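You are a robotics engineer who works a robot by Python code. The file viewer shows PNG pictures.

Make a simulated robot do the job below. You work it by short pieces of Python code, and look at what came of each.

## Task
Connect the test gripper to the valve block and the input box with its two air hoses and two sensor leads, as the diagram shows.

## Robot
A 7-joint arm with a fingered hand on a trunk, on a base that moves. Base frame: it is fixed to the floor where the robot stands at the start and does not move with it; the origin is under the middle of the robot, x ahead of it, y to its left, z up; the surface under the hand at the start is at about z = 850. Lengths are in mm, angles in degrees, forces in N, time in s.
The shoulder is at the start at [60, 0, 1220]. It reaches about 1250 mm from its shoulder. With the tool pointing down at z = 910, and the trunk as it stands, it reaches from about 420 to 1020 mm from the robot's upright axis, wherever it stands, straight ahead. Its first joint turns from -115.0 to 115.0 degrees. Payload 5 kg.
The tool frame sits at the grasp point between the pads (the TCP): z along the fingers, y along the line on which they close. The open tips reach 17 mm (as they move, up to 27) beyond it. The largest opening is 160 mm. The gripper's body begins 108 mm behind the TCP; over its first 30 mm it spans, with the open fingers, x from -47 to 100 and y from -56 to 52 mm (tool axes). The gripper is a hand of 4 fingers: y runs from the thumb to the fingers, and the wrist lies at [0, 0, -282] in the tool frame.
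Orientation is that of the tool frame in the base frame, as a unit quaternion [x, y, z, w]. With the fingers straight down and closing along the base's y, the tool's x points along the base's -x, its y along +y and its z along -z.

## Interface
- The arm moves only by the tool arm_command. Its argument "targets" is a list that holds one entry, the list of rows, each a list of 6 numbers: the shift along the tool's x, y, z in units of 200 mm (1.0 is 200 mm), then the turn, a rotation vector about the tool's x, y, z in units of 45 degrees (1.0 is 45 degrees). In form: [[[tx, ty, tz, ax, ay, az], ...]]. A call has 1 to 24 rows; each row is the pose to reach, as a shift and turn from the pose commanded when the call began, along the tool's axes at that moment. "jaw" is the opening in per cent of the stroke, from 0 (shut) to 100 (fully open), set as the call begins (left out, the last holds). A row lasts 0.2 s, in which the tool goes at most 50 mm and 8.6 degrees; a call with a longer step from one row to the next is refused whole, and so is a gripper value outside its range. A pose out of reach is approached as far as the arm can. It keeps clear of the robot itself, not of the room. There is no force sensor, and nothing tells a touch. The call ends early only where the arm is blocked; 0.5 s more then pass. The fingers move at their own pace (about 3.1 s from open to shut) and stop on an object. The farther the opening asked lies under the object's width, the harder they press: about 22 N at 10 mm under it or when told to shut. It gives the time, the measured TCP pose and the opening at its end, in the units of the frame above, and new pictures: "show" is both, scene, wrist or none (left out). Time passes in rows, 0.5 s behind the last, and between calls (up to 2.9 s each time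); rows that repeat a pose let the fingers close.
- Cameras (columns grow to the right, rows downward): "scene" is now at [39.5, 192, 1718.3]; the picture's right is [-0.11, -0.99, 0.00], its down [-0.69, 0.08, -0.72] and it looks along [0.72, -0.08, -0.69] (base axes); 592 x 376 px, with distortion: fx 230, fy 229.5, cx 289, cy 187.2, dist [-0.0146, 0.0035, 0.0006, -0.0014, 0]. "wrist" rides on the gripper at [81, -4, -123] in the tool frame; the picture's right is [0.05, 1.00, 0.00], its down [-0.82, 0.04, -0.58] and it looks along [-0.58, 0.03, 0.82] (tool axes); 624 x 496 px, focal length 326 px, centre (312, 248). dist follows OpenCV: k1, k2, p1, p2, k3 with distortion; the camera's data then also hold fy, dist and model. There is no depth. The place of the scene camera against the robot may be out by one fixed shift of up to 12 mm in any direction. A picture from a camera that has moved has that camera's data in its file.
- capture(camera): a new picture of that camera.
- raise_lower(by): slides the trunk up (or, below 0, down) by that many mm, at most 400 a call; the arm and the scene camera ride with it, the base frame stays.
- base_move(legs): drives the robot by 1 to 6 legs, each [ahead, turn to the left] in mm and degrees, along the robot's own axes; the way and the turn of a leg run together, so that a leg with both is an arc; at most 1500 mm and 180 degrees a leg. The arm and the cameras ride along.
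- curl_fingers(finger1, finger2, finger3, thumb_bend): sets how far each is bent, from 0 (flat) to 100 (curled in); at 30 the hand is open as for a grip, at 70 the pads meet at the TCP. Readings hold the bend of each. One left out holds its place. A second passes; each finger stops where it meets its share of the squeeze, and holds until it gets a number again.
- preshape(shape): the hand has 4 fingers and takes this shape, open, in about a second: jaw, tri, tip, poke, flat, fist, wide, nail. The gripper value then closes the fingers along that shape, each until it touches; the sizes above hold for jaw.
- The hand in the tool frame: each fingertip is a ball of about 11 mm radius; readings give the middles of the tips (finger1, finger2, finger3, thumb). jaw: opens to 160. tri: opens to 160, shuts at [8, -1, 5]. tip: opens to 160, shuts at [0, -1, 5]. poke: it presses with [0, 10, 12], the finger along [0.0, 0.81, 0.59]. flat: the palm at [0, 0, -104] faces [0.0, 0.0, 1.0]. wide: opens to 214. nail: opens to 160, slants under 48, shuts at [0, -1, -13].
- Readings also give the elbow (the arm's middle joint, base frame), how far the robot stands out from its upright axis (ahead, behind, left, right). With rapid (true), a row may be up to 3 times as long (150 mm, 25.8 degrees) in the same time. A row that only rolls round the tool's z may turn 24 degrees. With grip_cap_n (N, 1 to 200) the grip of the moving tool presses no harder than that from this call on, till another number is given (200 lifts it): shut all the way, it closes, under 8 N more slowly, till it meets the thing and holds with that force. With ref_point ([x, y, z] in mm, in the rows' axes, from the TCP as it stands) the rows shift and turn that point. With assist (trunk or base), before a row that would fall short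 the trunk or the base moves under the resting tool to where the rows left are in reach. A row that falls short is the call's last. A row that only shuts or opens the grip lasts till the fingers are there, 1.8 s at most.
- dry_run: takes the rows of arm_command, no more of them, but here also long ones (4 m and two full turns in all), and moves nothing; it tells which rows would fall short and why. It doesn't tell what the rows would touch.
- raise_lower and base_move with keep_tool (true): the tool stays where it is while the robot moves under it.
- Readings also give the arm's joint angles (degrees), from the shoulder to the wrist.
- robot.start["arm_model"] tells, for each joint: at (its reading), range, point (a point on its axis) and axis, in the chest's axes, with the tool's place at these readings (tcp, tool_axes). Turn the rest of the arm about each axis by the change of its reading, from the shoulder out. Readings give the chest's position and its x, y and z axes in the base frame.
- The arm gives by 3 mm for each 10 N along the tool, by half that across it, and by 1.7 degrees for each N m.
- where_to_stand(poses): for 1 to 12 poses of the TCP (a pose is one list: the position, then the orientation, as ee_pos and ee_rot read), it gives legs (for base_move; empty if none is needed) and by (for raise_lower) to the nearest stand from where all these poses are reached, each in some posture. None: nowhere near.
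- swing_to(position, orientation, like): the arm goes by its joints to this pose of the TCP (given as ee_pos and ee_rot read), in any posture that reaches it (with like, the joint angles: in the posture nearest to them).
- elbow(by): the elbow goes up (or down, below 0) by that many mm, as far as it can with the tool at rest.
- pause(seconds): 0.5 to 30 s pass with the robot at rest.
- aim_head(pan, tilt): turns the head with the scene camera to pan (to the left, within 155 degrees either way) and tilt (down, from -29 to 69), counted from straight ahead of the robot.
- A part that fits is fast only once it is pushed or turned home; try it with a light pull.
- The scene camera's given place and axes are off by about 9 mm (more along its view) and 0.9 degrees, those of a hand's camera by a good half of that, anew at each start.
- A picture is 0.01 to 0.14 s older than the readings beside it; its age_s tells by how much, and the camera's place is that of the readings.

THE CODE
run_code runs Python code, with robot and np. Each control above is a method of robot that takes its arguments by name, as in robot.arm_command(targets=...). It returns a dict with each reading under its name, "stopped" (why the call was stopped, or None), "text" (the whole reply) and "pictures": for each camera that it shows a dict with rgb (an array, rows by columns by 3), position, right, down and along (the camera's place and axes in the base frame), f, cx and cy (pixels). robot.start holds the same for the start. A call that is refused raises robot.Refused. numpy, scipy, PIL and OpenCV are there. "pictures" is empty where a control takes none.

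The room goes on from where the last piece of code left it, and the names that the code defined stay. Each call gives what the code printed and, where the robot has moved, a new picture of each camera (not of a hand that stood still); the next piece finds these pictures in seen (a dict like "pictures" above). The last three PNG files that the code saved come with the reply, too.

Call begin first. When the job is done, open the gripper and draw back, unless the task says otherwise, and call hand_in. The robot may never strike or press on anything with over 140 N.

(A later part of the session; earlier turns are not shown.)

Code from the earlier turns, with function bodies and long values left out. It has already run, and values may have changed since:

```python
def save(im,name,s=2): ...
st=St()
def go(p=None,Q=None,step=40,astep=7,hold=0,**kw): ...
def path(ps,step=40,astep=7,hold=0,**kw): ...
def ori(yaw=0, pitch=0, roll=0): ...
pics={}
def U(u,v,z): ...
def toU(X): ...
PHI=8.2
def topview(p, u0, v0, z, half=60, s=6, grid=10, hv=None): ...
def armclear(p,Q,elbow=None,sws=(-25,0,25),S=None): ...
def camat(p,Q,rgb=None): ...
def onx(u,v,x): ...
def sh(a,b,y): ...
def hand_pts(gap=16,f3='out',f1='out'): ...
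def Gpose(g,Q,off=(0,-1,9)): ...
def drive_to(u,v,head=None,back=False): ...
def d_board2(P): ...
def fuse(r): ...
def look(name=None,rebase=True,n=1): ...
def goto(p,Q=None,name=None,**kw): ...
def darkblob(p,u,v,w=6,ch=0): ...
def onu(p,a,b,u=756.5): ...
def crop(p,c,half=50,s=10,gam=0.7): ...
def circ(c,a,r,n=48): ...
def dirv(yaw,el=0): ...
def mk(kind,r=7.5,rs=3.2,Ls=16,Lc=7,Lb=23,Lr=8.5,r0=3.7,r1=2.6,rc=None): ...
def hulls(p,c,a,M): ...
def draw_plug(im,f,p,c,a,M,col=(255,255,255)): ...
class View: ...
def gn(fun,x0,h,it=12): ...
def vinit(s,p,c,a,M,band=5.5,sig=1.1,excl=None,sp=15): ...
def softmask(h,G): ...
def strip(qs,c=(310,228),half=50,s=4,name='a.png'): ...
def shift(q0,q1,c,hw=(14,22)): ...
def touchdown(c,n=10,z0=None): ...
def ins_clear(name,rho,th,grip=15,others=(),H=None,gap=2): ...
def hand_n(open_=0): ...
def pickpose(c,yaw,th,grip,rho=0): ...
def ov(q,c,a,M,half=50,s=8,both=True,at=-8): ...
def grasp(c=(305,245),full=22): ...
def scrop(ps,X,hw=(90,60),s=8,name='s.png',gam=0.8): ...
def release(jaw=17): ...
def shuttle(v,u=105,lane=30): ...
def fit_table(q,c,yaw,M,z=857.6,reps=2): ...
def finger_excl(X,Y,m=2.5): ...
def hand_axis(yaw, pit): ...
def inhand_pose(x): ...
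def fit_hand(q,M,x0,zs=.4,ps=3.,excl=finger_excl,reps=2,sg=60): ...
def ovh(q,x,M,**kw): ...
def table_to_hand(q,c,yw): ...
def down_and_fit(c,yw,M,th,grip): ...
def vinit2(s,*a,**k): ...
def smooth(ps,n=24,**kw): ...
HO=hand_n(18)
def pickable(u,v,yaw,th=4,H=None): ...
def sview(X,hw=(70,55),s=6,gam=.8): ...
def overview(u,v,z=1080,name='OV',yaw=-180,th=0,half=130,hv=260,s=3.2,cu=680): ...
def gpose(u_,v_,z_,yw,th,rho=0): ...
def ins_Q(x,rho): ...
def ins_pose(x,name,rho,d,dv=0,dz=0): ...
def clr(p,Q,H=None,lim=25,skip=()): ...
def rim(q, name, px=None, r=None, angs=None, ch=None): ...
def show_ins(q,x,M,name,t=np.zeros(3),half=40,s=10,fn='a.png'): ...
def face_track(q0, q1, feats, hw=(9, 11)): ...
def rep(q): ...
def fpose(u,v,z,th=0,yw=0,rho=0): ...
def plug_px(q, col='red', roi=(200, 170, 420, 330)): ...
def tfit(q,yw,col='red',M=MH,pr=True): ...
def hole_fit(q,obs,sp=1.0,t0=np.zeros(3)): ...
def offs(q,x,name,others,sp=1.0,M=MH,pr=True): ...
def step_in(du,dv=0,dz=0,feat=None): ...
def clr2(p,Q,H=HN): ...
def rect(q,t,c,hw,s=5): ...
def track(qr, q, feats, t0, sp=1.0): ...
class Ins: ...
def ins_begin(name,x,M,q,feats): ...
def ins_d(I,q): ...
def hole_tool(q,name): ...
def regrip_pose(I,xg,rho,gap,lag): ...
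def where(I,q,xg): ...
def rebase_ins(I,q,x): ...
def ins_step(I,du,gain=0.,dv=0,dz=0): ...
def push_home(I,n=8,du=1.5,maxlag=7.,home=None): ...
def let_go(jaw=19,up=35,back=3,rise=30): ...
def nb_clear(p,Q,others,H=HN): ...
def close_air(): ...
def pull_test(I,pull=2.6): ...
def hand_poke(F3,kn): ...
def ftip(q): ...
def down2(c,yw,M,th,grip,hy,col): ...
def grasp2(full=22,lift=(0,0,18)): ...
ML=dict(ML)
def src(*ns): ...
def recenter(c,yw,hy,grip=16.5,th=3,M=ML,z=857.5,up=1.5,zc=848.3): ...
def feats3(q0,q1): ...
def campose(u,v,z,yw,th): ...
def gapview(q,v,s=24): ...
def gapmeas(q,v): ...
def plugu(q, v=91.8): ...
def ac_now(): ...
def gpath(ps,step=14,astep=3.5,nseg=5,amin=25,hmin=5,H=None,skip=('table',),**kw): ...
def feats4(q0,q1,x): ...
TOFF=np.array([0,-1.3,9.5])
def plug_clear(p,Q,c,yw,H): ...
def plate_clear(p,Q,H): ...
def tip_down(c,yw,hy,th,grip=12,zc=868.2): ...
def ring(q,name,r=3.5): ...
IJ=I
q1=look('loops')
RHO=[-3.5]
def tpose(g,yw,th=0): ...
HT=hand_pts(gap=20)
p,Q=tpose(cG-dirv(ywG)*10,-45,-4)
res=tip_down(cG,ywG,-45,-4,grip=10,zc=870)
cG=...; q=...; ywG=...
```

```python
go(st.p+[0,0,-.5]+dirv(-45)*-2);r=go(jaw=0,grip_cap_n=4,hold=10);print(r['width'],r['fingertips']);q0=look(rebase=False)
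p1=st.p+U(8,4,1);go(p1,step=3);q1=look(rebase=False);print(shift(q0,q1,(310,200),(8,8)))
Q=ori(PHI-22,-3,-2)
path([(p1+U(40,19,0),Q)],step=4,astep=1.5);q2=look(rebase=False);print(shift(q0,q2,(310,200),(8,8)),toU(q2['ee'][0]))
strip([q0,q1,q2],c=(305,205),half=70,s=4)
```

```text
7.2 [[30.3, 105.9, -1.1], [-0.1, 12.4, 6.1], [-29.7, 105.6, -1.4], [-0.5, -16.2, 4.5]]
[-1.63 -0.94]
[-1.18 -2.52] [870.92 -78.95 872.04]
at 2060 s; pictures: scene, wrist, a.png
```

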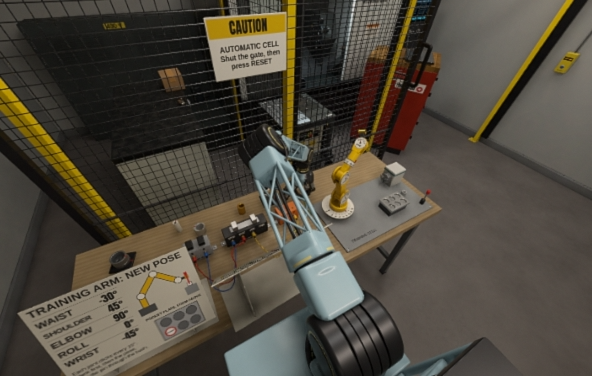

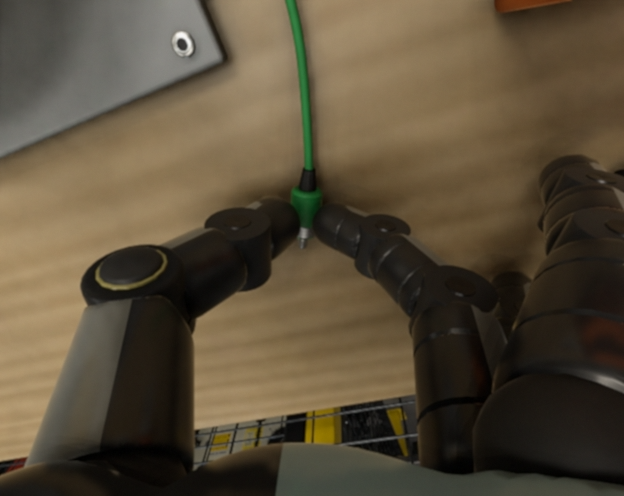

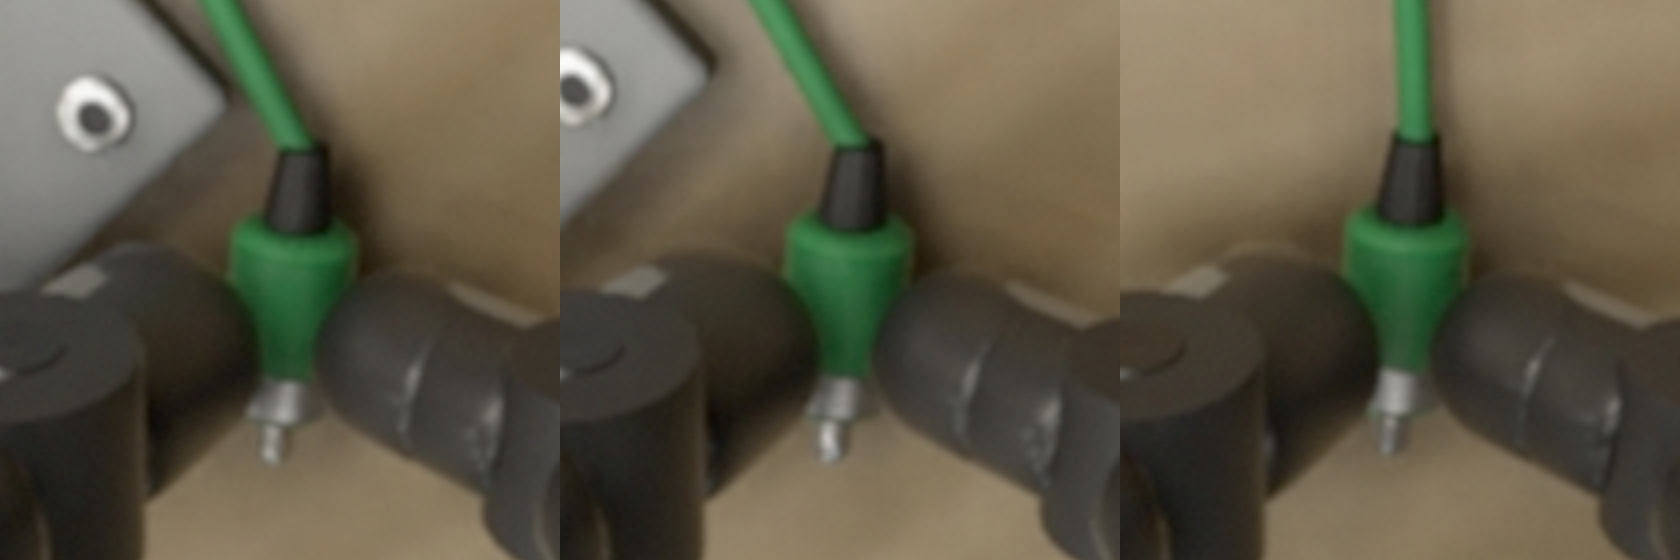

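```python
go(st.p+[0,0,-1]);r=go(jaw=14,grip_cap_n=8,hold=8);robot.pause(seconds=1.5)
go(st.p+[0,0,75],step=12);robot.preshape(shape='nail');r=go(jaw=17.5,hold=10,grip_cap_n=200);q=look('g3')
px=plug_px(q,'green',(200,90,420,260)) if 0 else None
save(topview(q,865,-80,857,50,8,grid=10,hv=60),'a.png',1)
```

```text
at 2073 s; pictures: scene, wrist, a.png
```

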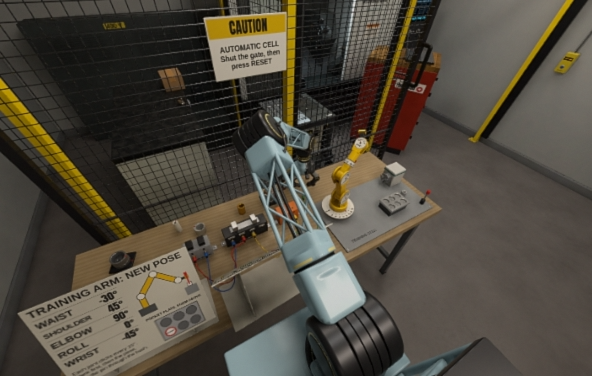

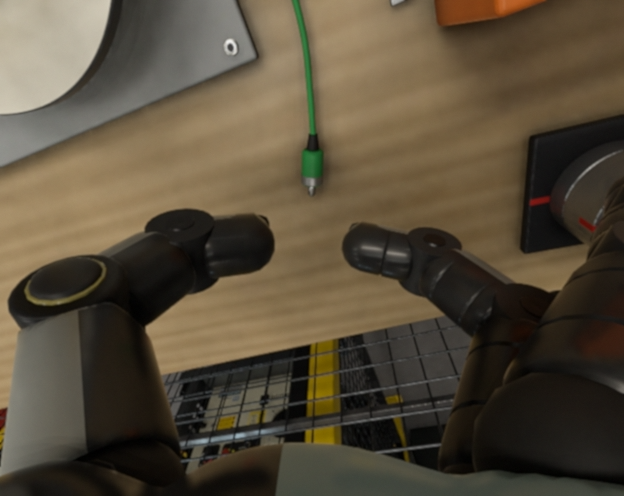

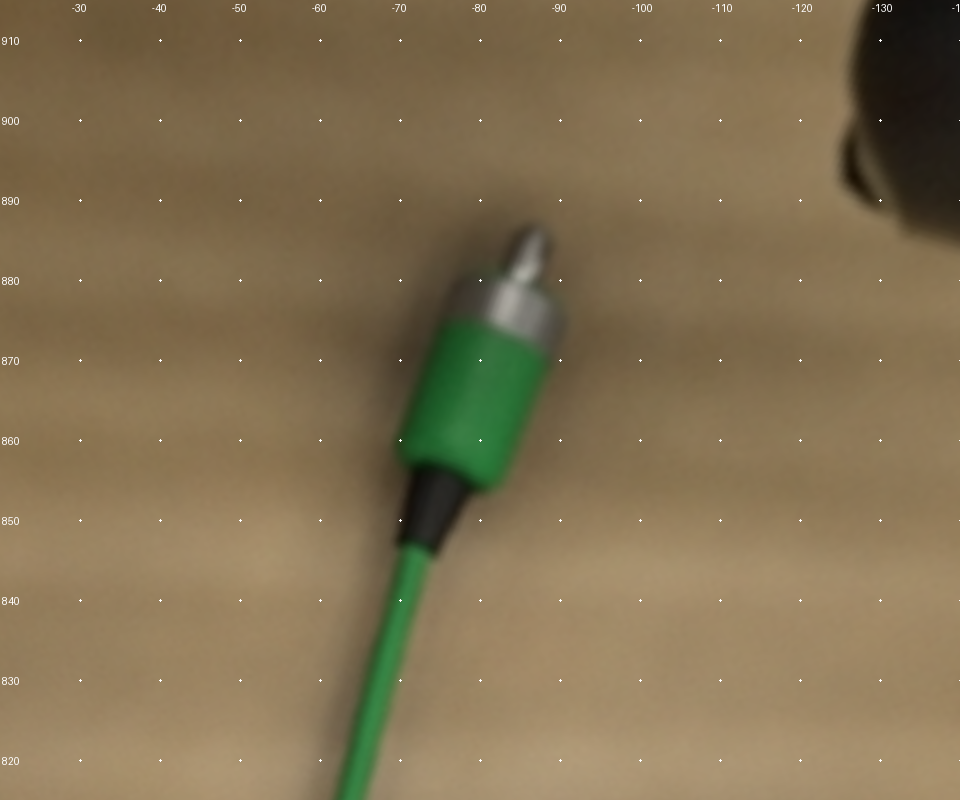

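```python
cG,ywG=fit_table(q,U(877.5,-84,857.6),-20,ML,reps=3);print(toU(cG),ywG)
p,Q=pickpose(cG,ywG,3,17.5);print(clr(p,Q,HO,lim=40),plate_clear(p,Q,HO),armclear(p,Q))
if gpath([(p+[0,0,60],Q)],H=HO):
    x,q=down2(cG,ywG,ML,3,17.8,ywG,'green');print(ac_now())
    save(ovh(q,x,ML,half=45,s=7),'a.png',1)
```

```text
[878.01 -84.   857.7 ] -20.45520004725083
{'box': 29.4, 'stack': 33.6, 'table': -0.0} 37.2 [(71, 'tarm'), (57, 'tarm'), (33, 'tarm')]
ok hand (43.7, 'stack') arm 86 (array([ 633.,  215., 1484.]), [(87, 'tarm')], [1.6, 67.5, -38.6, 83.3, -126.6, -45.8, 50.1])
corr [-0.64  0.17 -2.45] [876.64 -83.72 857.7 ] -20.303108425010176
   851.6 851.3 [-2.18  1.15] [  0.6  25.5 -12.8  -0.2 -26.3 -13.7]
   850.6 850.9 [0.05 1.28] [  0.6  25.5 -12.8  -0.2 -26.3 -13.7]
   849.6 850.0 [-0.46  2.18] [  0.6  25.5 -12.8  -0.2 -26.3 -13.7]
   848.6 849.1 [0.17 0.98] [  0.   24.3 -11.6  -0.2 -26.3 -13.7]
   847.6 849.0 [-0.01 -0.03] [  0.   24.3 -11.6  -0.5 -25.9 -14.5]
   846.6 848.6 [-0.94  1.03] [  0.   24.3 -11.6  -0.2 -26.5 -13.2]
   845.6 848.7 [0.74 0.11] [  0.   24.3 -11.6  -0.5 -26.4 -14.3]
before closing [18.34 -1.84 -9.03  0.57  3.09] [861.65 -76.6  848.69] [860.92 -76.57 845.56]
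(array([ 643.,  200., 1444.]), [(72, 'tarm')], [3.3, 72.0, -35.5, 81.4, -124.4, -41.6, 49.5])
at 2086 s; pictures: scene, wrist, a.png
```

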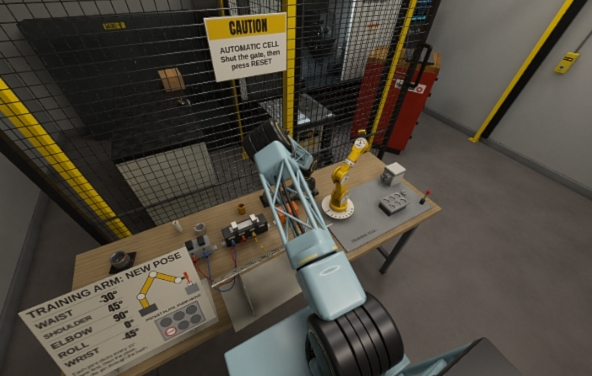

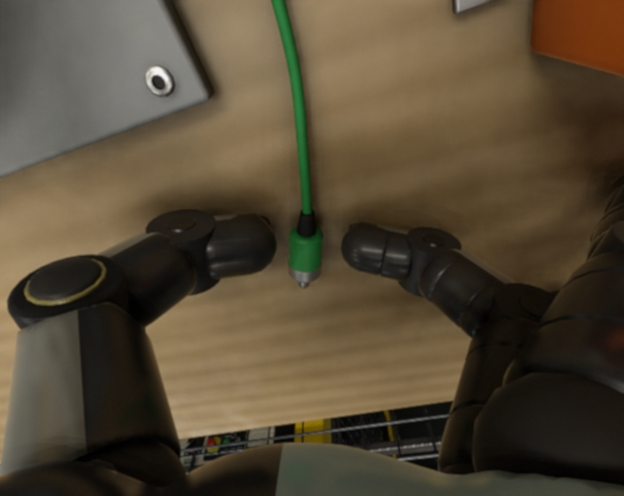

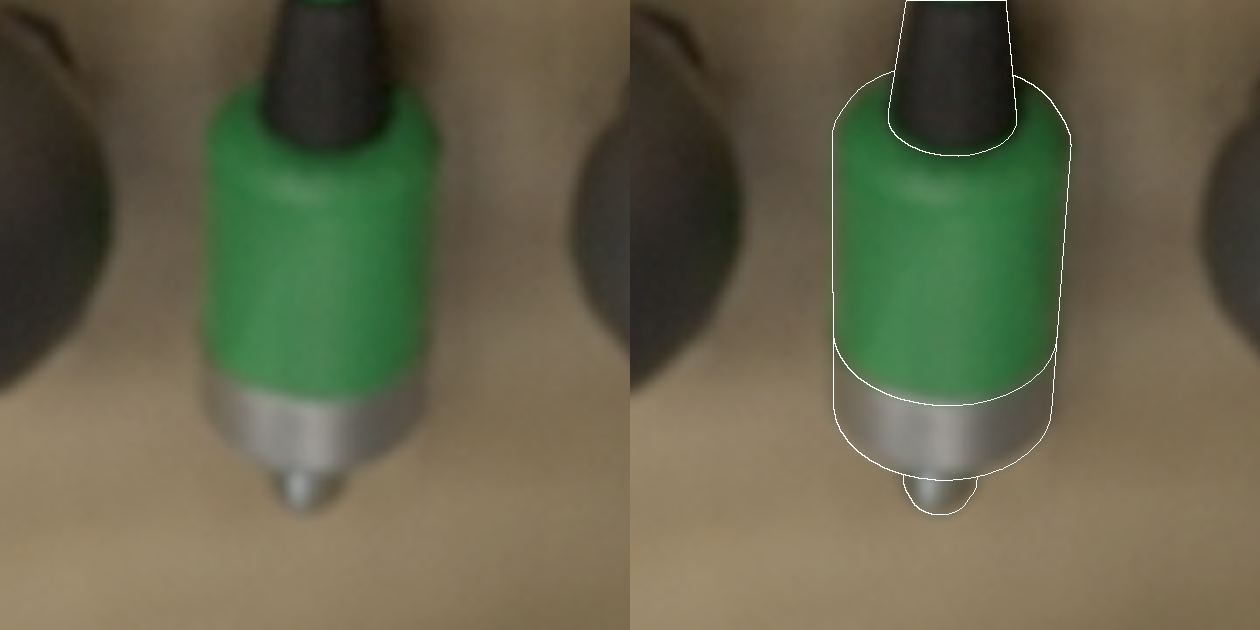

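```python
go(st.p+[0,0,1.3])
qs=grasp2(lift=(0,0,18));x1=fit_hand(qs[3],ML,[x[0],-2,x[2],0,x[4]],zs=.25,ps=2);print(x1,feats4(qs[0],qs[3],x));save(ovh(qs[3],x1,ML,half=45,s=7),'b.png',1)
```

```text
9.4 [[30.5, 113.9, -5.8], [0.0, 14.1, -12.4], [-30.2, 109.1, -2.5], [-0.2, -19.2, -14.2]]
8.3 [[30.4, 111.8, -4.9], [-0.2, 13.4, -12.0], [-29.2, 106.5, -2.2], [-0.1, -17.9, -13.9]]
6.9 [[30.2, 96.0, 4.4], [-0.2, 13.4, -12.0], [-31.1, 95.0, 4.5], [-0.1, -17.9, -13.9]]
[2.0, 74.0, 5.0, 58.0] [[30.2, 124.0, -14.3], [-0.2, 13.4, -12.0], [-30.2, 121.5, -13.3], [-0.1, -17.9, -13.9]]
[18.17 -2.07 -8.98  0.63  4.4 ] [[-2.32, 0.97], [-1.55, 0.78], [-2.15, 0.88]]
at 2100 s; pictures: scene, wrist, a.png, b.png
```

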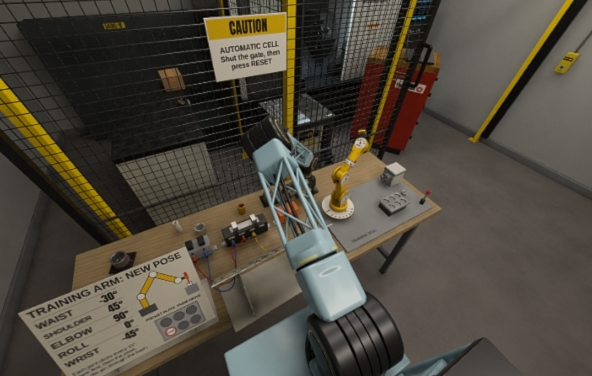

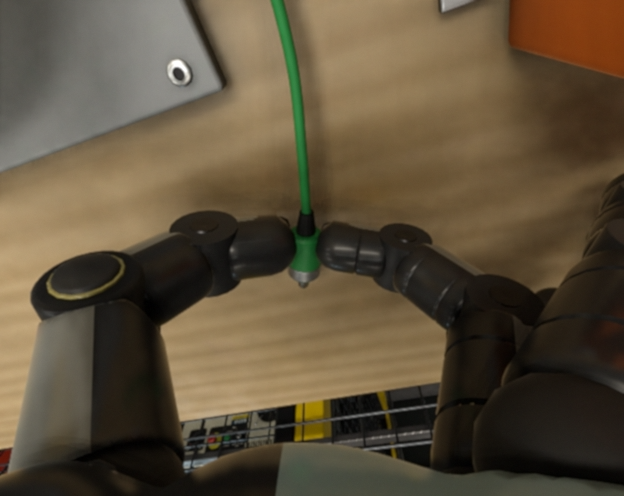

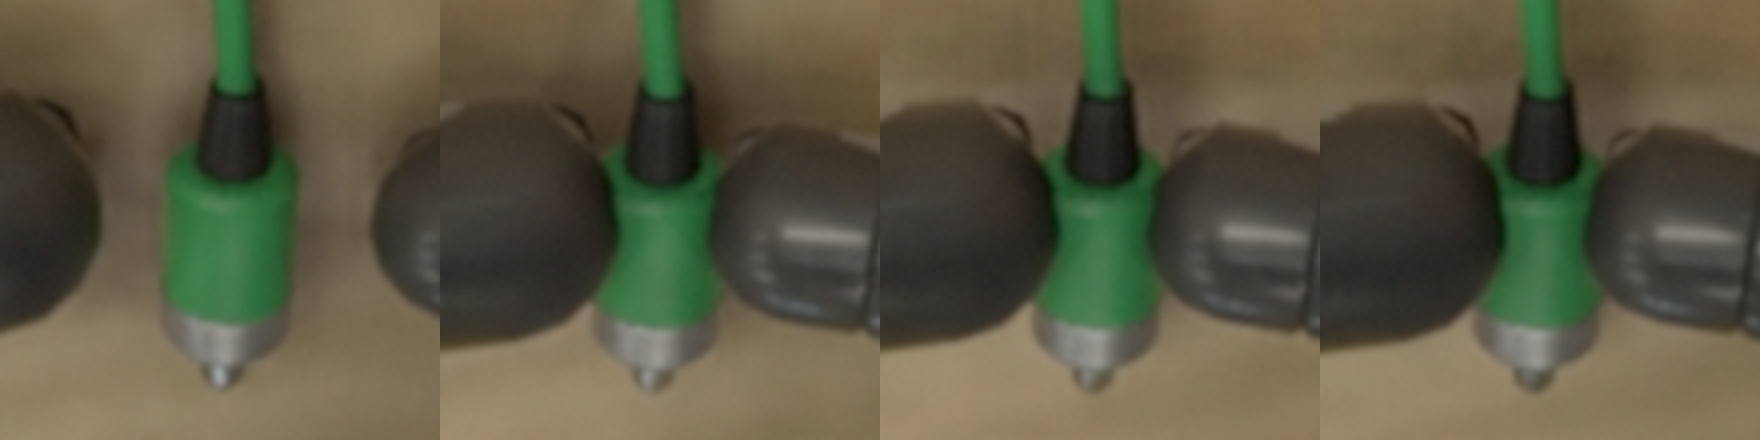

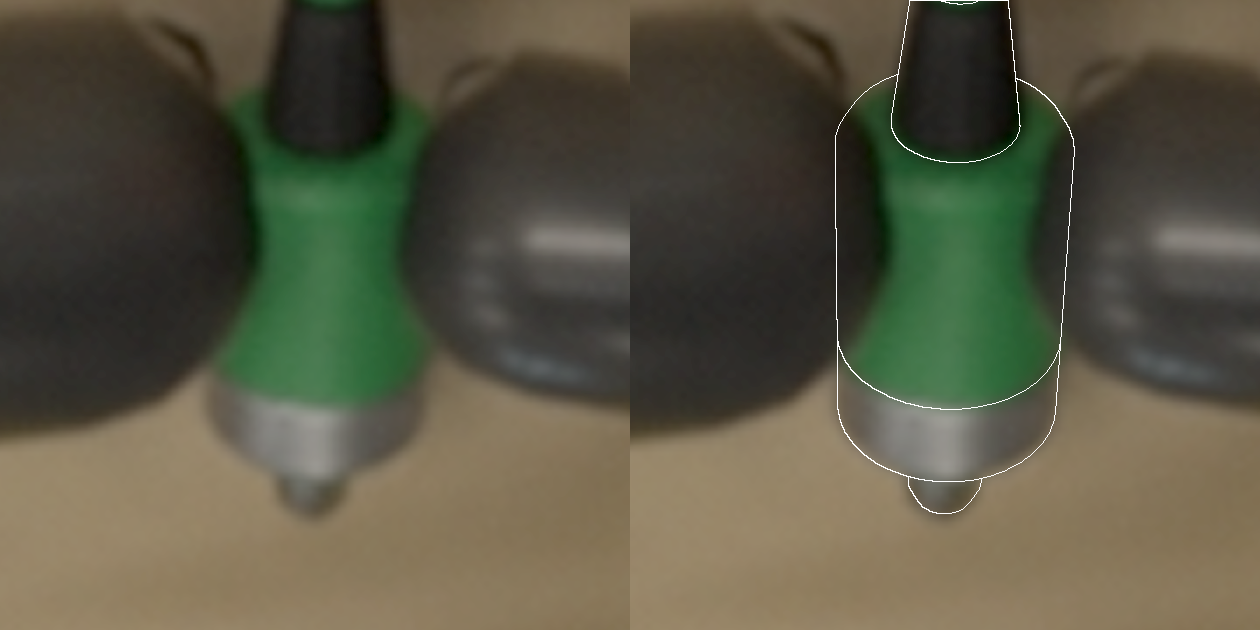

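```python
xh=np.array([18.2,-2.2,-8.95,.3,3.4]);pics['gHeld']=qs[3]
for rho in (36,38,40,42):
    p,Q=ins_pose(xh,'PART',rho,-1.);print(rho,clr2(p,Q),nb_clear(p,Q,['JAW']),nb_clear(p,Q,['X']),clr(p,Q),armclear(p,Q))
ok=gpath([gpose(850,-68,960,-15,8),gpose(810,-20,1065,-5,18),gpose(790,75,1100,0,18)],step=16);q1=look();s1=sview(U(700,90,930),(50,40),8)
ok=ok and gpath([gpose(755,150,1060,0,14),gpose(722,200,995,0,8,10)],step=16);q2=look();s2=sview(U(700,90,930),(50,40),8)
print(feats4(pics['gHeld'],q2,xh));save(np.hstack([s1,s2]),'b.png',1)
```

```text
36 {'pinch': np.float64(4.6), 'rest': np.float64(2.3), 'at': [-30.0, 126.0, -16.0], 'table': np.float64(11.7), 'board': np.float64(40.3)} 17.9 22.2 {'box': 8.8, 'grip': 2.3, 'table': 11.7} [(107, 'tarm'), (107, 'tarm'), (88, 'tarm')]
38 {'pinch': np.float64(4.6), 'rest': np.float64(6.7), 'at': [-30.0, 126.0, -16.0], 'table': np.float64(10.4), 'board': np.float64(38.6)} 19.0 21.3 {'box': 8.3, 'grip': 4.6, 'table': 10.4} [(100, 'tarm'), (99, 'tarm'), (80, 'tarm')]
40 {'pinch': np.float64(4.6), 'rest': np.float64(7.9), 'at': [-30.0, 89.0, -52.0], 'table': np.float64(9.1), 'board': np.float64(36.9)} 20.2 20.6 {'box': 7.8, 'grip': 4.6, 'table': 9.1} [(94, 'tarm'), (91, 'tarm'), (72, 'tarm')]
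42 {'pinch': np.float64(4.6), 'rest': np.float64(6.1), 'at': [-25.0, -35.0, -127.0], 'table': np.float64(7.8), 'board': np.float64(35.2)} 21.3 19.0 {'box': 6.1, 'grip': 4.6, 'table': 7.8} [(88, 'tarm'), (84, 'tarm'), (64, 'tarm')]
ok hand (29.1, 'box') arm 74 (array([ 474.,  267., 1714.]), [(212, 'tarm')], [-5.7, 34.3, -29.5, 117.5, -120.6, -25.2, 19.8])
ok hand (39.5, 'grip') arm 173 (array([ 519.,  277., 1675.]), [(172, 'board')], [-5.4, 40.8, -19.4, 122.9, -113.9, -25.8, 19.4])
[[0.05, -0.69], [0.34, -0.73], [0.64, -0.49]]
at 2114 s; pictures: scene, wrist, b.png
```

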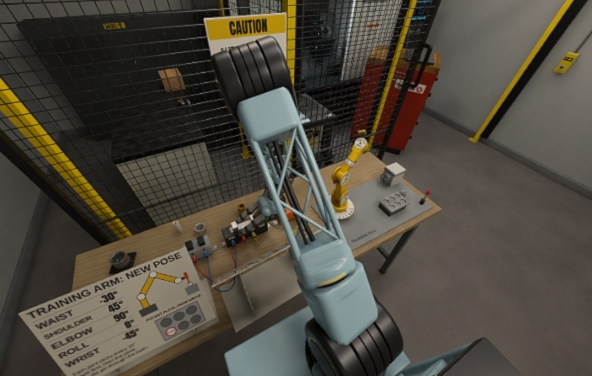

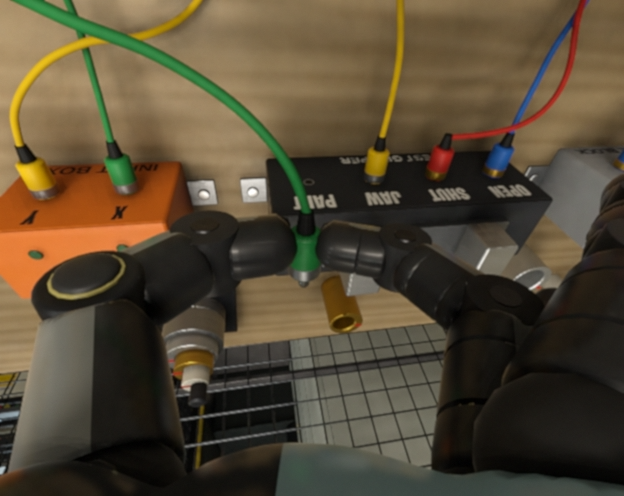

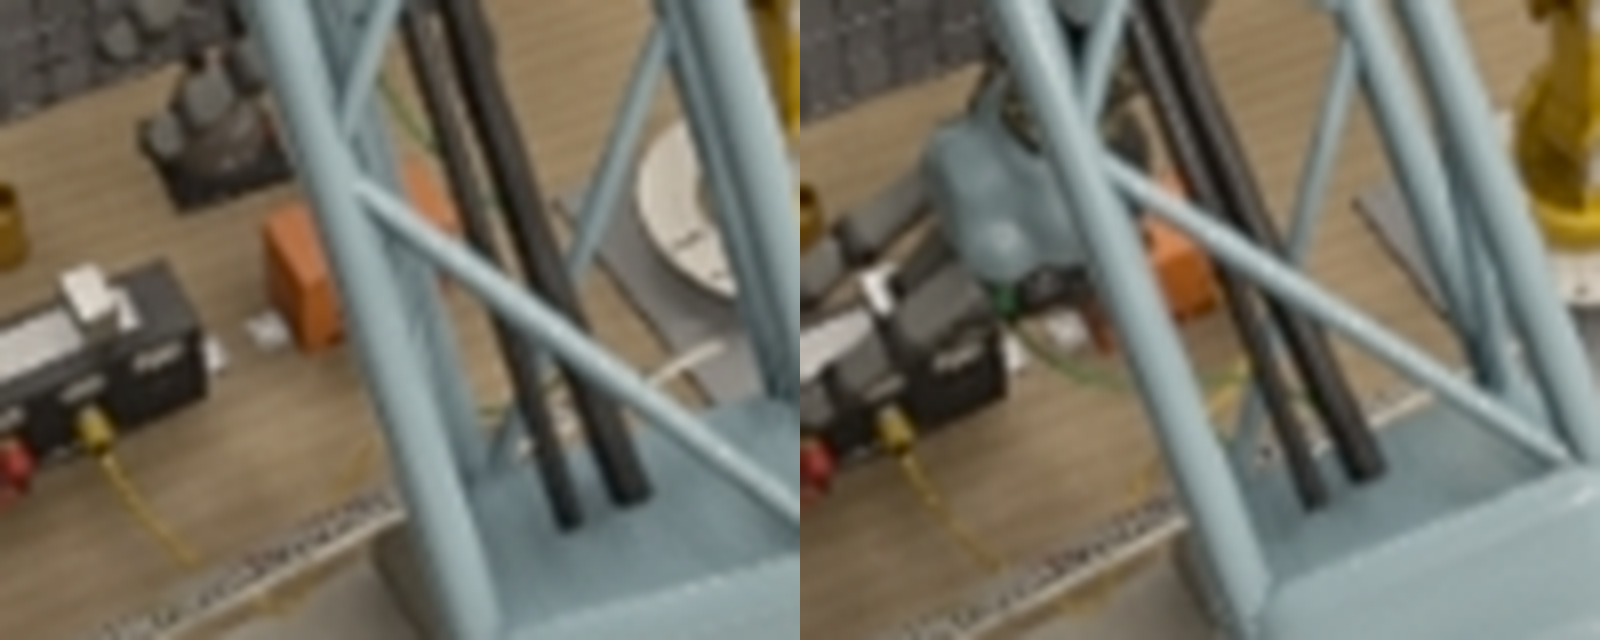

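```python
ok=gpath([gpose(730,260,1020,0,8,5)],step=10);q1=look();s1=sview(U(680,120,900),(55,40),8)
print(feats4(pics['gHeld'],q1,xh));save(s1,'b.png',1)
```

```text
ok hand (38.3, 'grip') arm 176 (array([ 487.,  356., 1693.]), [(198, 'board')], [-19.7, 38.4, -25.7, 123.4, -120.1, -24.1, 34.3])
[[-0.33, -1.84], [0.26, -1.77], [0.04, -1.46]]
at 2117 s; pictures: scene, wrist, b.png
```

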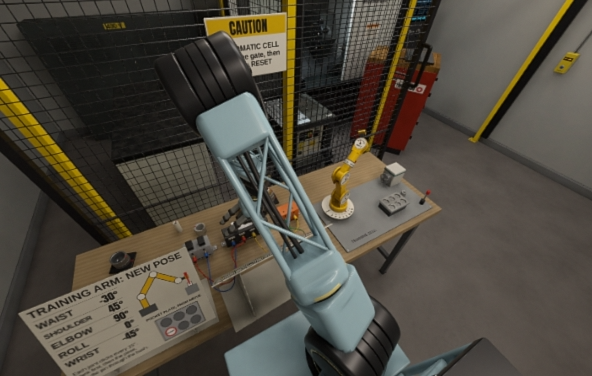

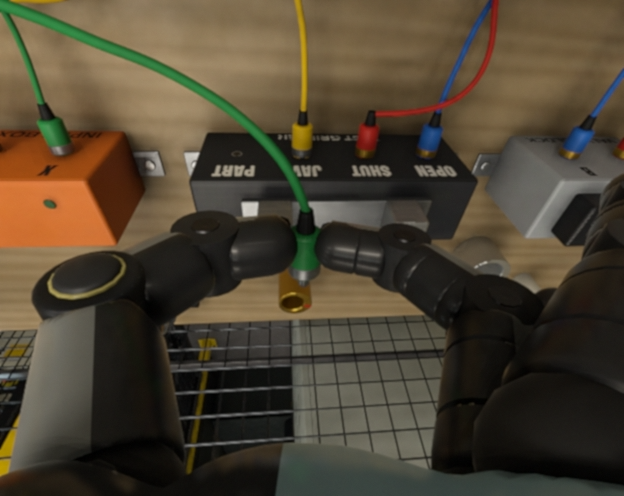

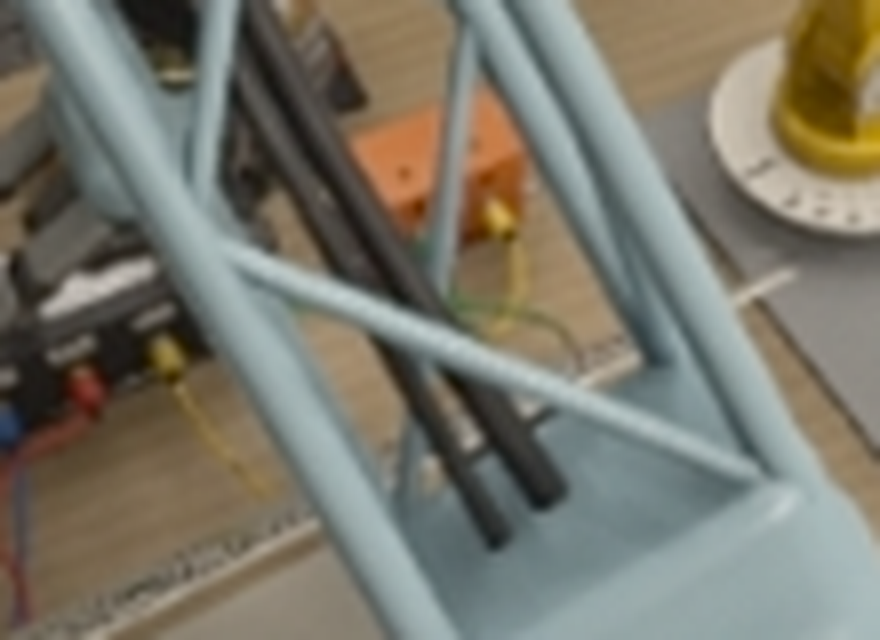

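```python
p,Q=ins_pose(xh,'PART',39.5,23)
ok=gpath([gpose(722,215,985,0,6,20),(p+[0,0,40],Q),(p,Q)],step=10,astep=3,hmin=4);q=look(rebase=False)
print(feats4(pics['gHeld'],q,xh))
for z0 in(-9,-8,-7): print(fit_hand(q,ML,[17.5,-2,z0,0,3],zs=.05,ps=10,reps=3))
print(ring(q,'PART'))
save(np.hstack([crop(pics['gHeld'],(305,245),50,8,gam=.6)[0],crop(q,(305,245),50,8,gam=.6)[0]]),'a.png',1)
```

```text
ok hand (15.2, 'box') arm 89 (array([ 598.,  146., 1542.]), [(91, 'tarm')], [13.1, 59.5, -9.8, 110.2, -110.0, -50.4, 7.0])
[[1.28, -2.1], [1.41, -2.09], [5.68, -2.33]]
[16.9  -1.73 -9.    1.73  5.84]
[17.7  -1.72 -8.    1.79  4.93]
[18.52 -1.77 -7.    1.67  3.76]
(array([306.78, 301.93]), array([756.5 , 217.22, 891.12]), np.float64(3.538546647405131))
at 2124 s; pictures: scene, wrist, a.png
```

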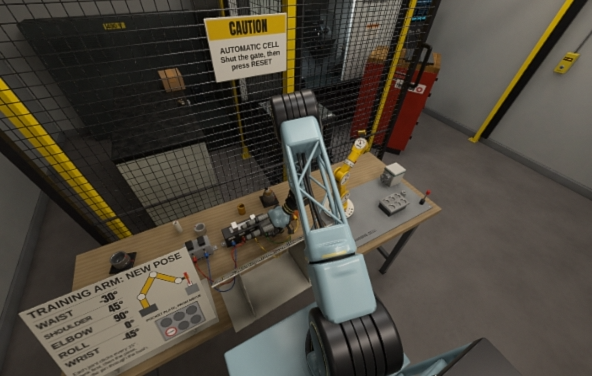

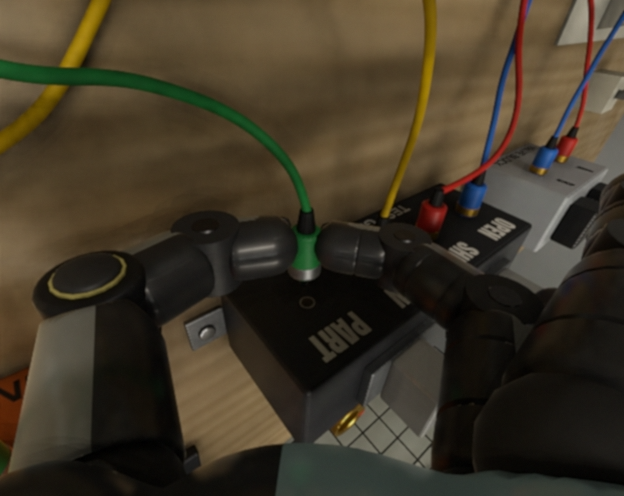

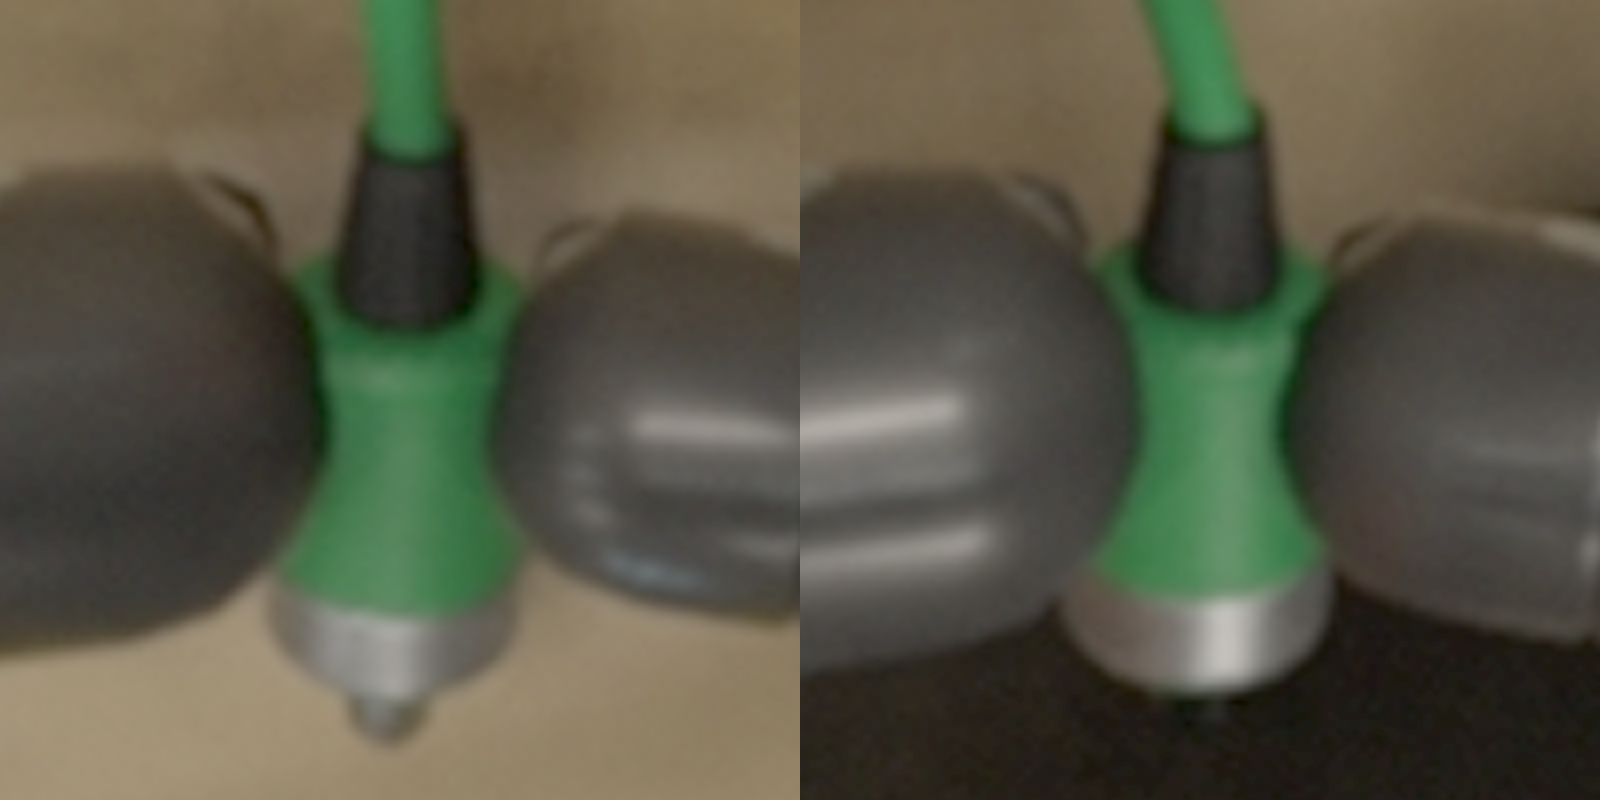

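```python
xh=np.array([18.15,-1.72,-7.3,1.5,3.5])
p,Q=ins_pose(xh,'PART',39.5,22);go(p,Q,step=4);q=look(rebase=False)
F=[(216.7,890,6,6),(207,914,7,7),(226,914,7,7)]
t,sc=track(IJ.qr,q,F,IJ.qr['t'],sp=1.5);print(t,sc)
tt,f=hole_fit(q,{'PART':ring(q,'PART')[0]},1.0,t);q['t']=tt;print(tt,f)
I=ins_begin('PART',xh,ML,q,[(207,914,7,7),(226,914,7,7),(192,924,7,7)]);I.boot=(306,227);print(I.d,np.degrees(toU(q['ee'][1].apply(inhand_pose(xh)[1]))[1:]))
qs=[ins_step(I,4,.8)];qs.append(ins_step(I,3,.6));qs.append(ins_step(I,min(3,I.d[0]-3),.6));qs.append(ins_step(I,min(1.5,I.d[0]-2),.5))
show_ins(qs[-1],xh,ML,'PART',qs[-1]['t'],half=35,s=10)
```

```text
[-0.52  0.13  0.49] [0.93, 0.96, 0.96]
[-0.52  0.26  0.61] [-0.02 -0.    0.    0.13  0.12]
[10.25  1.26  2.1 ] [0.3  0.03]
cmd [4.   1.01 1.68] hole-tip [ 6.33  0.22 -0.03] lag [ 2.13 -1.1  -1.07] boot [0.1  0.01] [0.97, 0.96, 0.93] rot [ 0.   0.1 -0.2]
cmd [7.   1.14 1.67] hole-tip [ 3.4  -0.77  0.26] lag [ 2.06 -0.23 -1.32] boot [ 0.14 -0.11] [0.97, 0.96, 0.93] rot [-0.   0.1 -0.2]
cmd [7.4  0.68 1.82] hole-tip [ 3.35 -0.78  0.25] lag [ 1.71  0.24 -1.47] boot [ 0.13 -0.11] [0.97, 0.96, 0.93] rot [-0.   0.1 -0.2]
cmd [8.75 0.29 1.94] hole-tip [ 2.18 -0.19 -0.35] lag [ 1.52  0.01 -0.99] boot [ 0.14 -0.15] [0.97, 0.96, 0.92] rot [-0.1  0.2 -0.3]
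at 2129 s; pictures: scene, wrist, a.png
```

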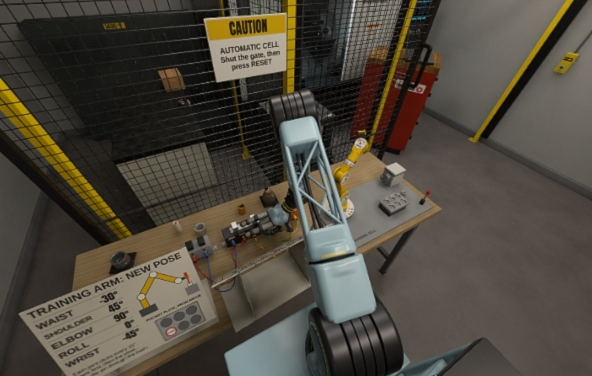

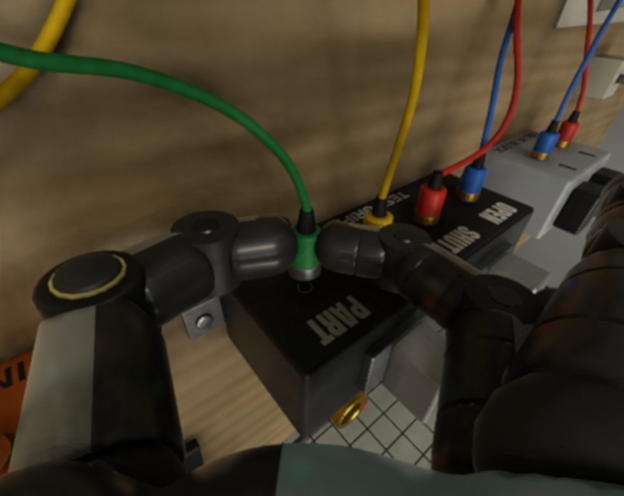

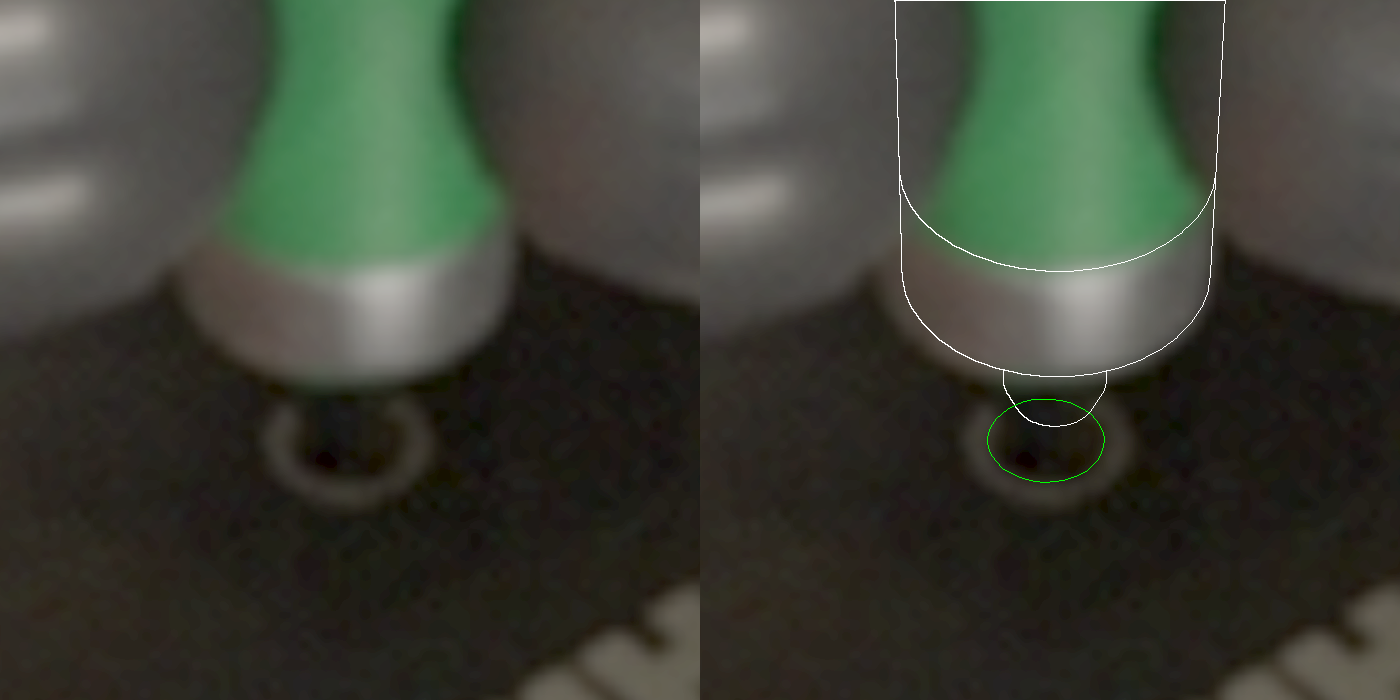

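```python
I.lag0=1.5;q_pre=I.q;I.qb=I.q
qs=[ins_step(I,1.1,0,dz=-.2)];print(feats4(q_pre,qs[-1],xh))
for i in range(6):
    if abs(I.slip[1])>2 or I.lag0-I.lag[0]>2.5: break
    qs.append(ins_step(I,1.2));print(feats4(q_pre,qs[-1],xh))
save(np.hstack([crop(q_,(304,258),40,4,gam=.45)[0] for q_ in qs[-6:]]),'a.png',1)
```

```text
cmd [9.85 0.29 1.74] hole-tip [ 1.22  0.35 -0.15] lag [ 1.39 -0.5  -1.01] boot [0.05 0.03] [0.97, 0.96, 0.93] rot [-0.   0.1 -0.2]
[[-0.65, 0.02], [0.04, 0.07], [-0.08, -0.33]]
cmd [11.05  0.29  1.74] hole-tip [ 0.05 -0.33 -0.21] lag [ 1.36  0.14 -0.99] boot [ 0.04 -0.15] [0.97, 0.96, 0.94] rot [-0.   0.1 -0.4]
[[-0.81, -0.43], [0.01, -0.05], [0.89, -0.5]]
cmd [12.25  0.29  1.74] hole-tip [-0.88 -0.23 -0.22] lag [ 1.09  0.03 -0.96] boot [ 0.1  -0.31] [0.97, 0.95, 0.93] rot [-0.   0.1 -0.3]
[[-0.77, -0.4], [0.13, -0.13], [0.67, -0.77]]
cmd [13.45  0.29  1.74] hole-tip [-2.07  0.05 -0.19] lag [ 1.08 -0.24 -1.02] boot [ 0.11 -0.49] [0.97, 0.95, 0.92] rot [-0.1  0.1 -0.4]
[[-0.84, -0.51], [0.14, -0.28], [1.74, -1.59]]
cmd [14.65  0.29  1.74] hole-tip [-3.04 -0.03 -0.29] lag [ 0.85 -0.13 -0.91] boot [ 0.21 -0.65] [0.97, 0.95, 0.93] rot [-0.   0.1 -0.3]
[[-0.5, -0.76], [0.15, -0.41], [0.8, -2.23]]
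cmd [15.85  0.29  1.74] hole-tip [-3.67 -0.14 -0.29] lag [ 0.29 -0.02 -0.91] boot [ 0.24 -0.77] [0.97, 0.95, 0.93] rot [-0.   0.  -0.3]
[[-0.65, -0.92], [0.38, -0.62], [1.82, -2.33]]
cmd [17.05  0.29  1.74] hole-tip [-4.39  0.08 -0.43] lag [-0.19 -0.23 -0.78] boot [ 0.12 -0.91] [0.97, 0.94, 0.93] rot [-0.   0.  -0.3]
[[-0.61, -1.04], [0.28, -0.79], [1.57, -2.07]]
at 2136 s; pictures: scene, wrist, a.png
```

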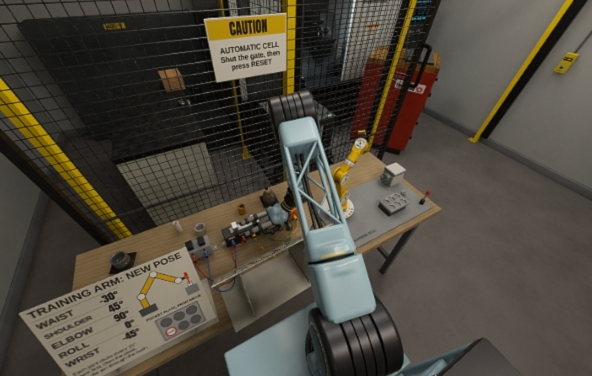

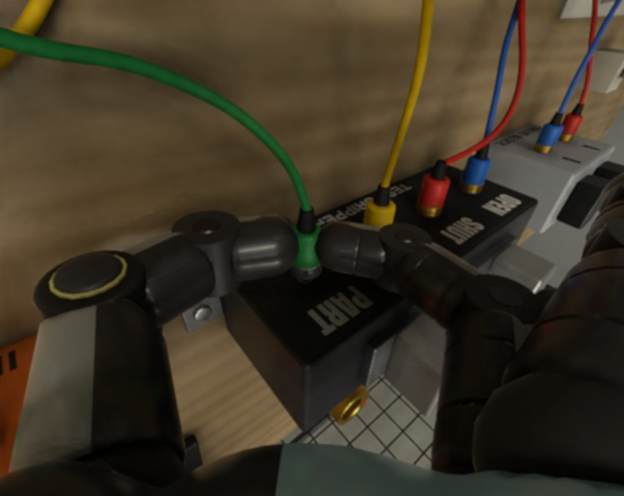

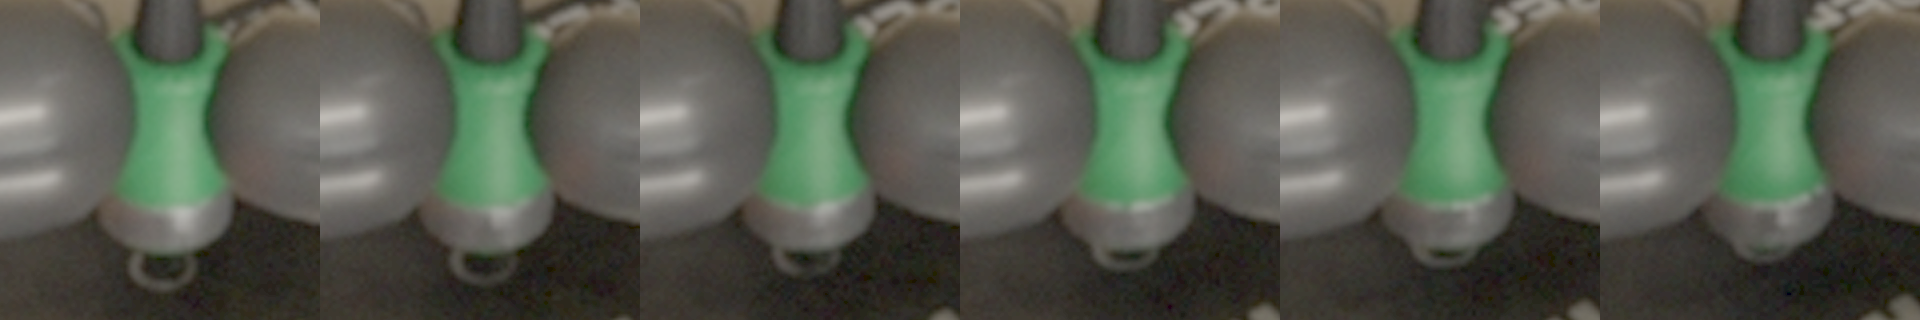

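```python
qs=[qs[-1]];prev=None;still=0
for i in range(10):
    qs.append(ins_step(I,1.4));cu=plugu(qs[-1],216.7);print('   collar',cu)
    still=still+1 if (prev is not None and cu-prev<.25) else 0;prev=cu
    if abs(I.slip[1])>3 or I.lag0-I.lag[0]>7 or (still>=2 and I.d[0]<-7): break
save(np.hstack([crop(q_,(304,258),40,4,gam=.45)[0] for q_ in qs[::2][-5:]+qs[-1:]]),'a.png',1)
```

```text
cmd [18.45  0.29  1.74] hole-tip [-5.08  0.05 -0.45] lag [-0.91 -0.2  -0.75] boot [ 0.07 -1.1 ] [0.97, 0.95, 0.93] rot [-0.   0.  -0.3]
   collar 744.76
cmd [19.85  0.29  1.74] hole-tip [-6.23  0.23 -0.5 ] lag [-1.15 -0.39 -0.74] boot [ 0.15 -1.88] [0.97, 0.93, 0.91] rot [ 0.   0.  -0.3]
   collar 745.37
cmd [21.25  0.29  1.74] hole-tip [-8.38  0.03  0.22] lag [-0.39 -0.18 -1.44] boot [ 0.2  -2.11] [0.97, 0.9, 0.91] rot [-0.   0.  -0.3]
   collar 746.98
cmd [22.65  0.29  1.74] hole-tip [-9.63  0.21 -0.35] lag [-0.54 -0.32 -0.87] boot [ 0.37 -2.42] [0.97, 0.88, 0.9] rot [-0.  -0.  -0.3]
   collar 748.65
cmd [24.05  0.29  1.74] hole-tip [-9.69  0.17 -0.31] lag [-1.88 -0.29 -0.91] boot [ 0.39 -2.39] [0.97, 0.88, 0.91] rot [-0.  -0.  -0.3]
   collar 748.69
cmd [25.45  0.29  1.74] hole-tip [-10.4    0.19  -0.35] lag [-2.58 -0.32 -0.8 ] boot [ 0.62 -2.04] [0.97, 0.85, 0.92] rot [-0.   0.1 -0.2]
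   collar 749.34
cmd [26.85  0.29  1.74] hole-tip [-11.38   0.14  -0.23] lag [-3.   -0.26 -0.94] boot [ 0.61 -4.01] [0.97, 0.77, 0.91] rot [-0.   0.1 -0.2]
   collar 749.09
at 2143 s; pictures: scene, wrist, a.png
```

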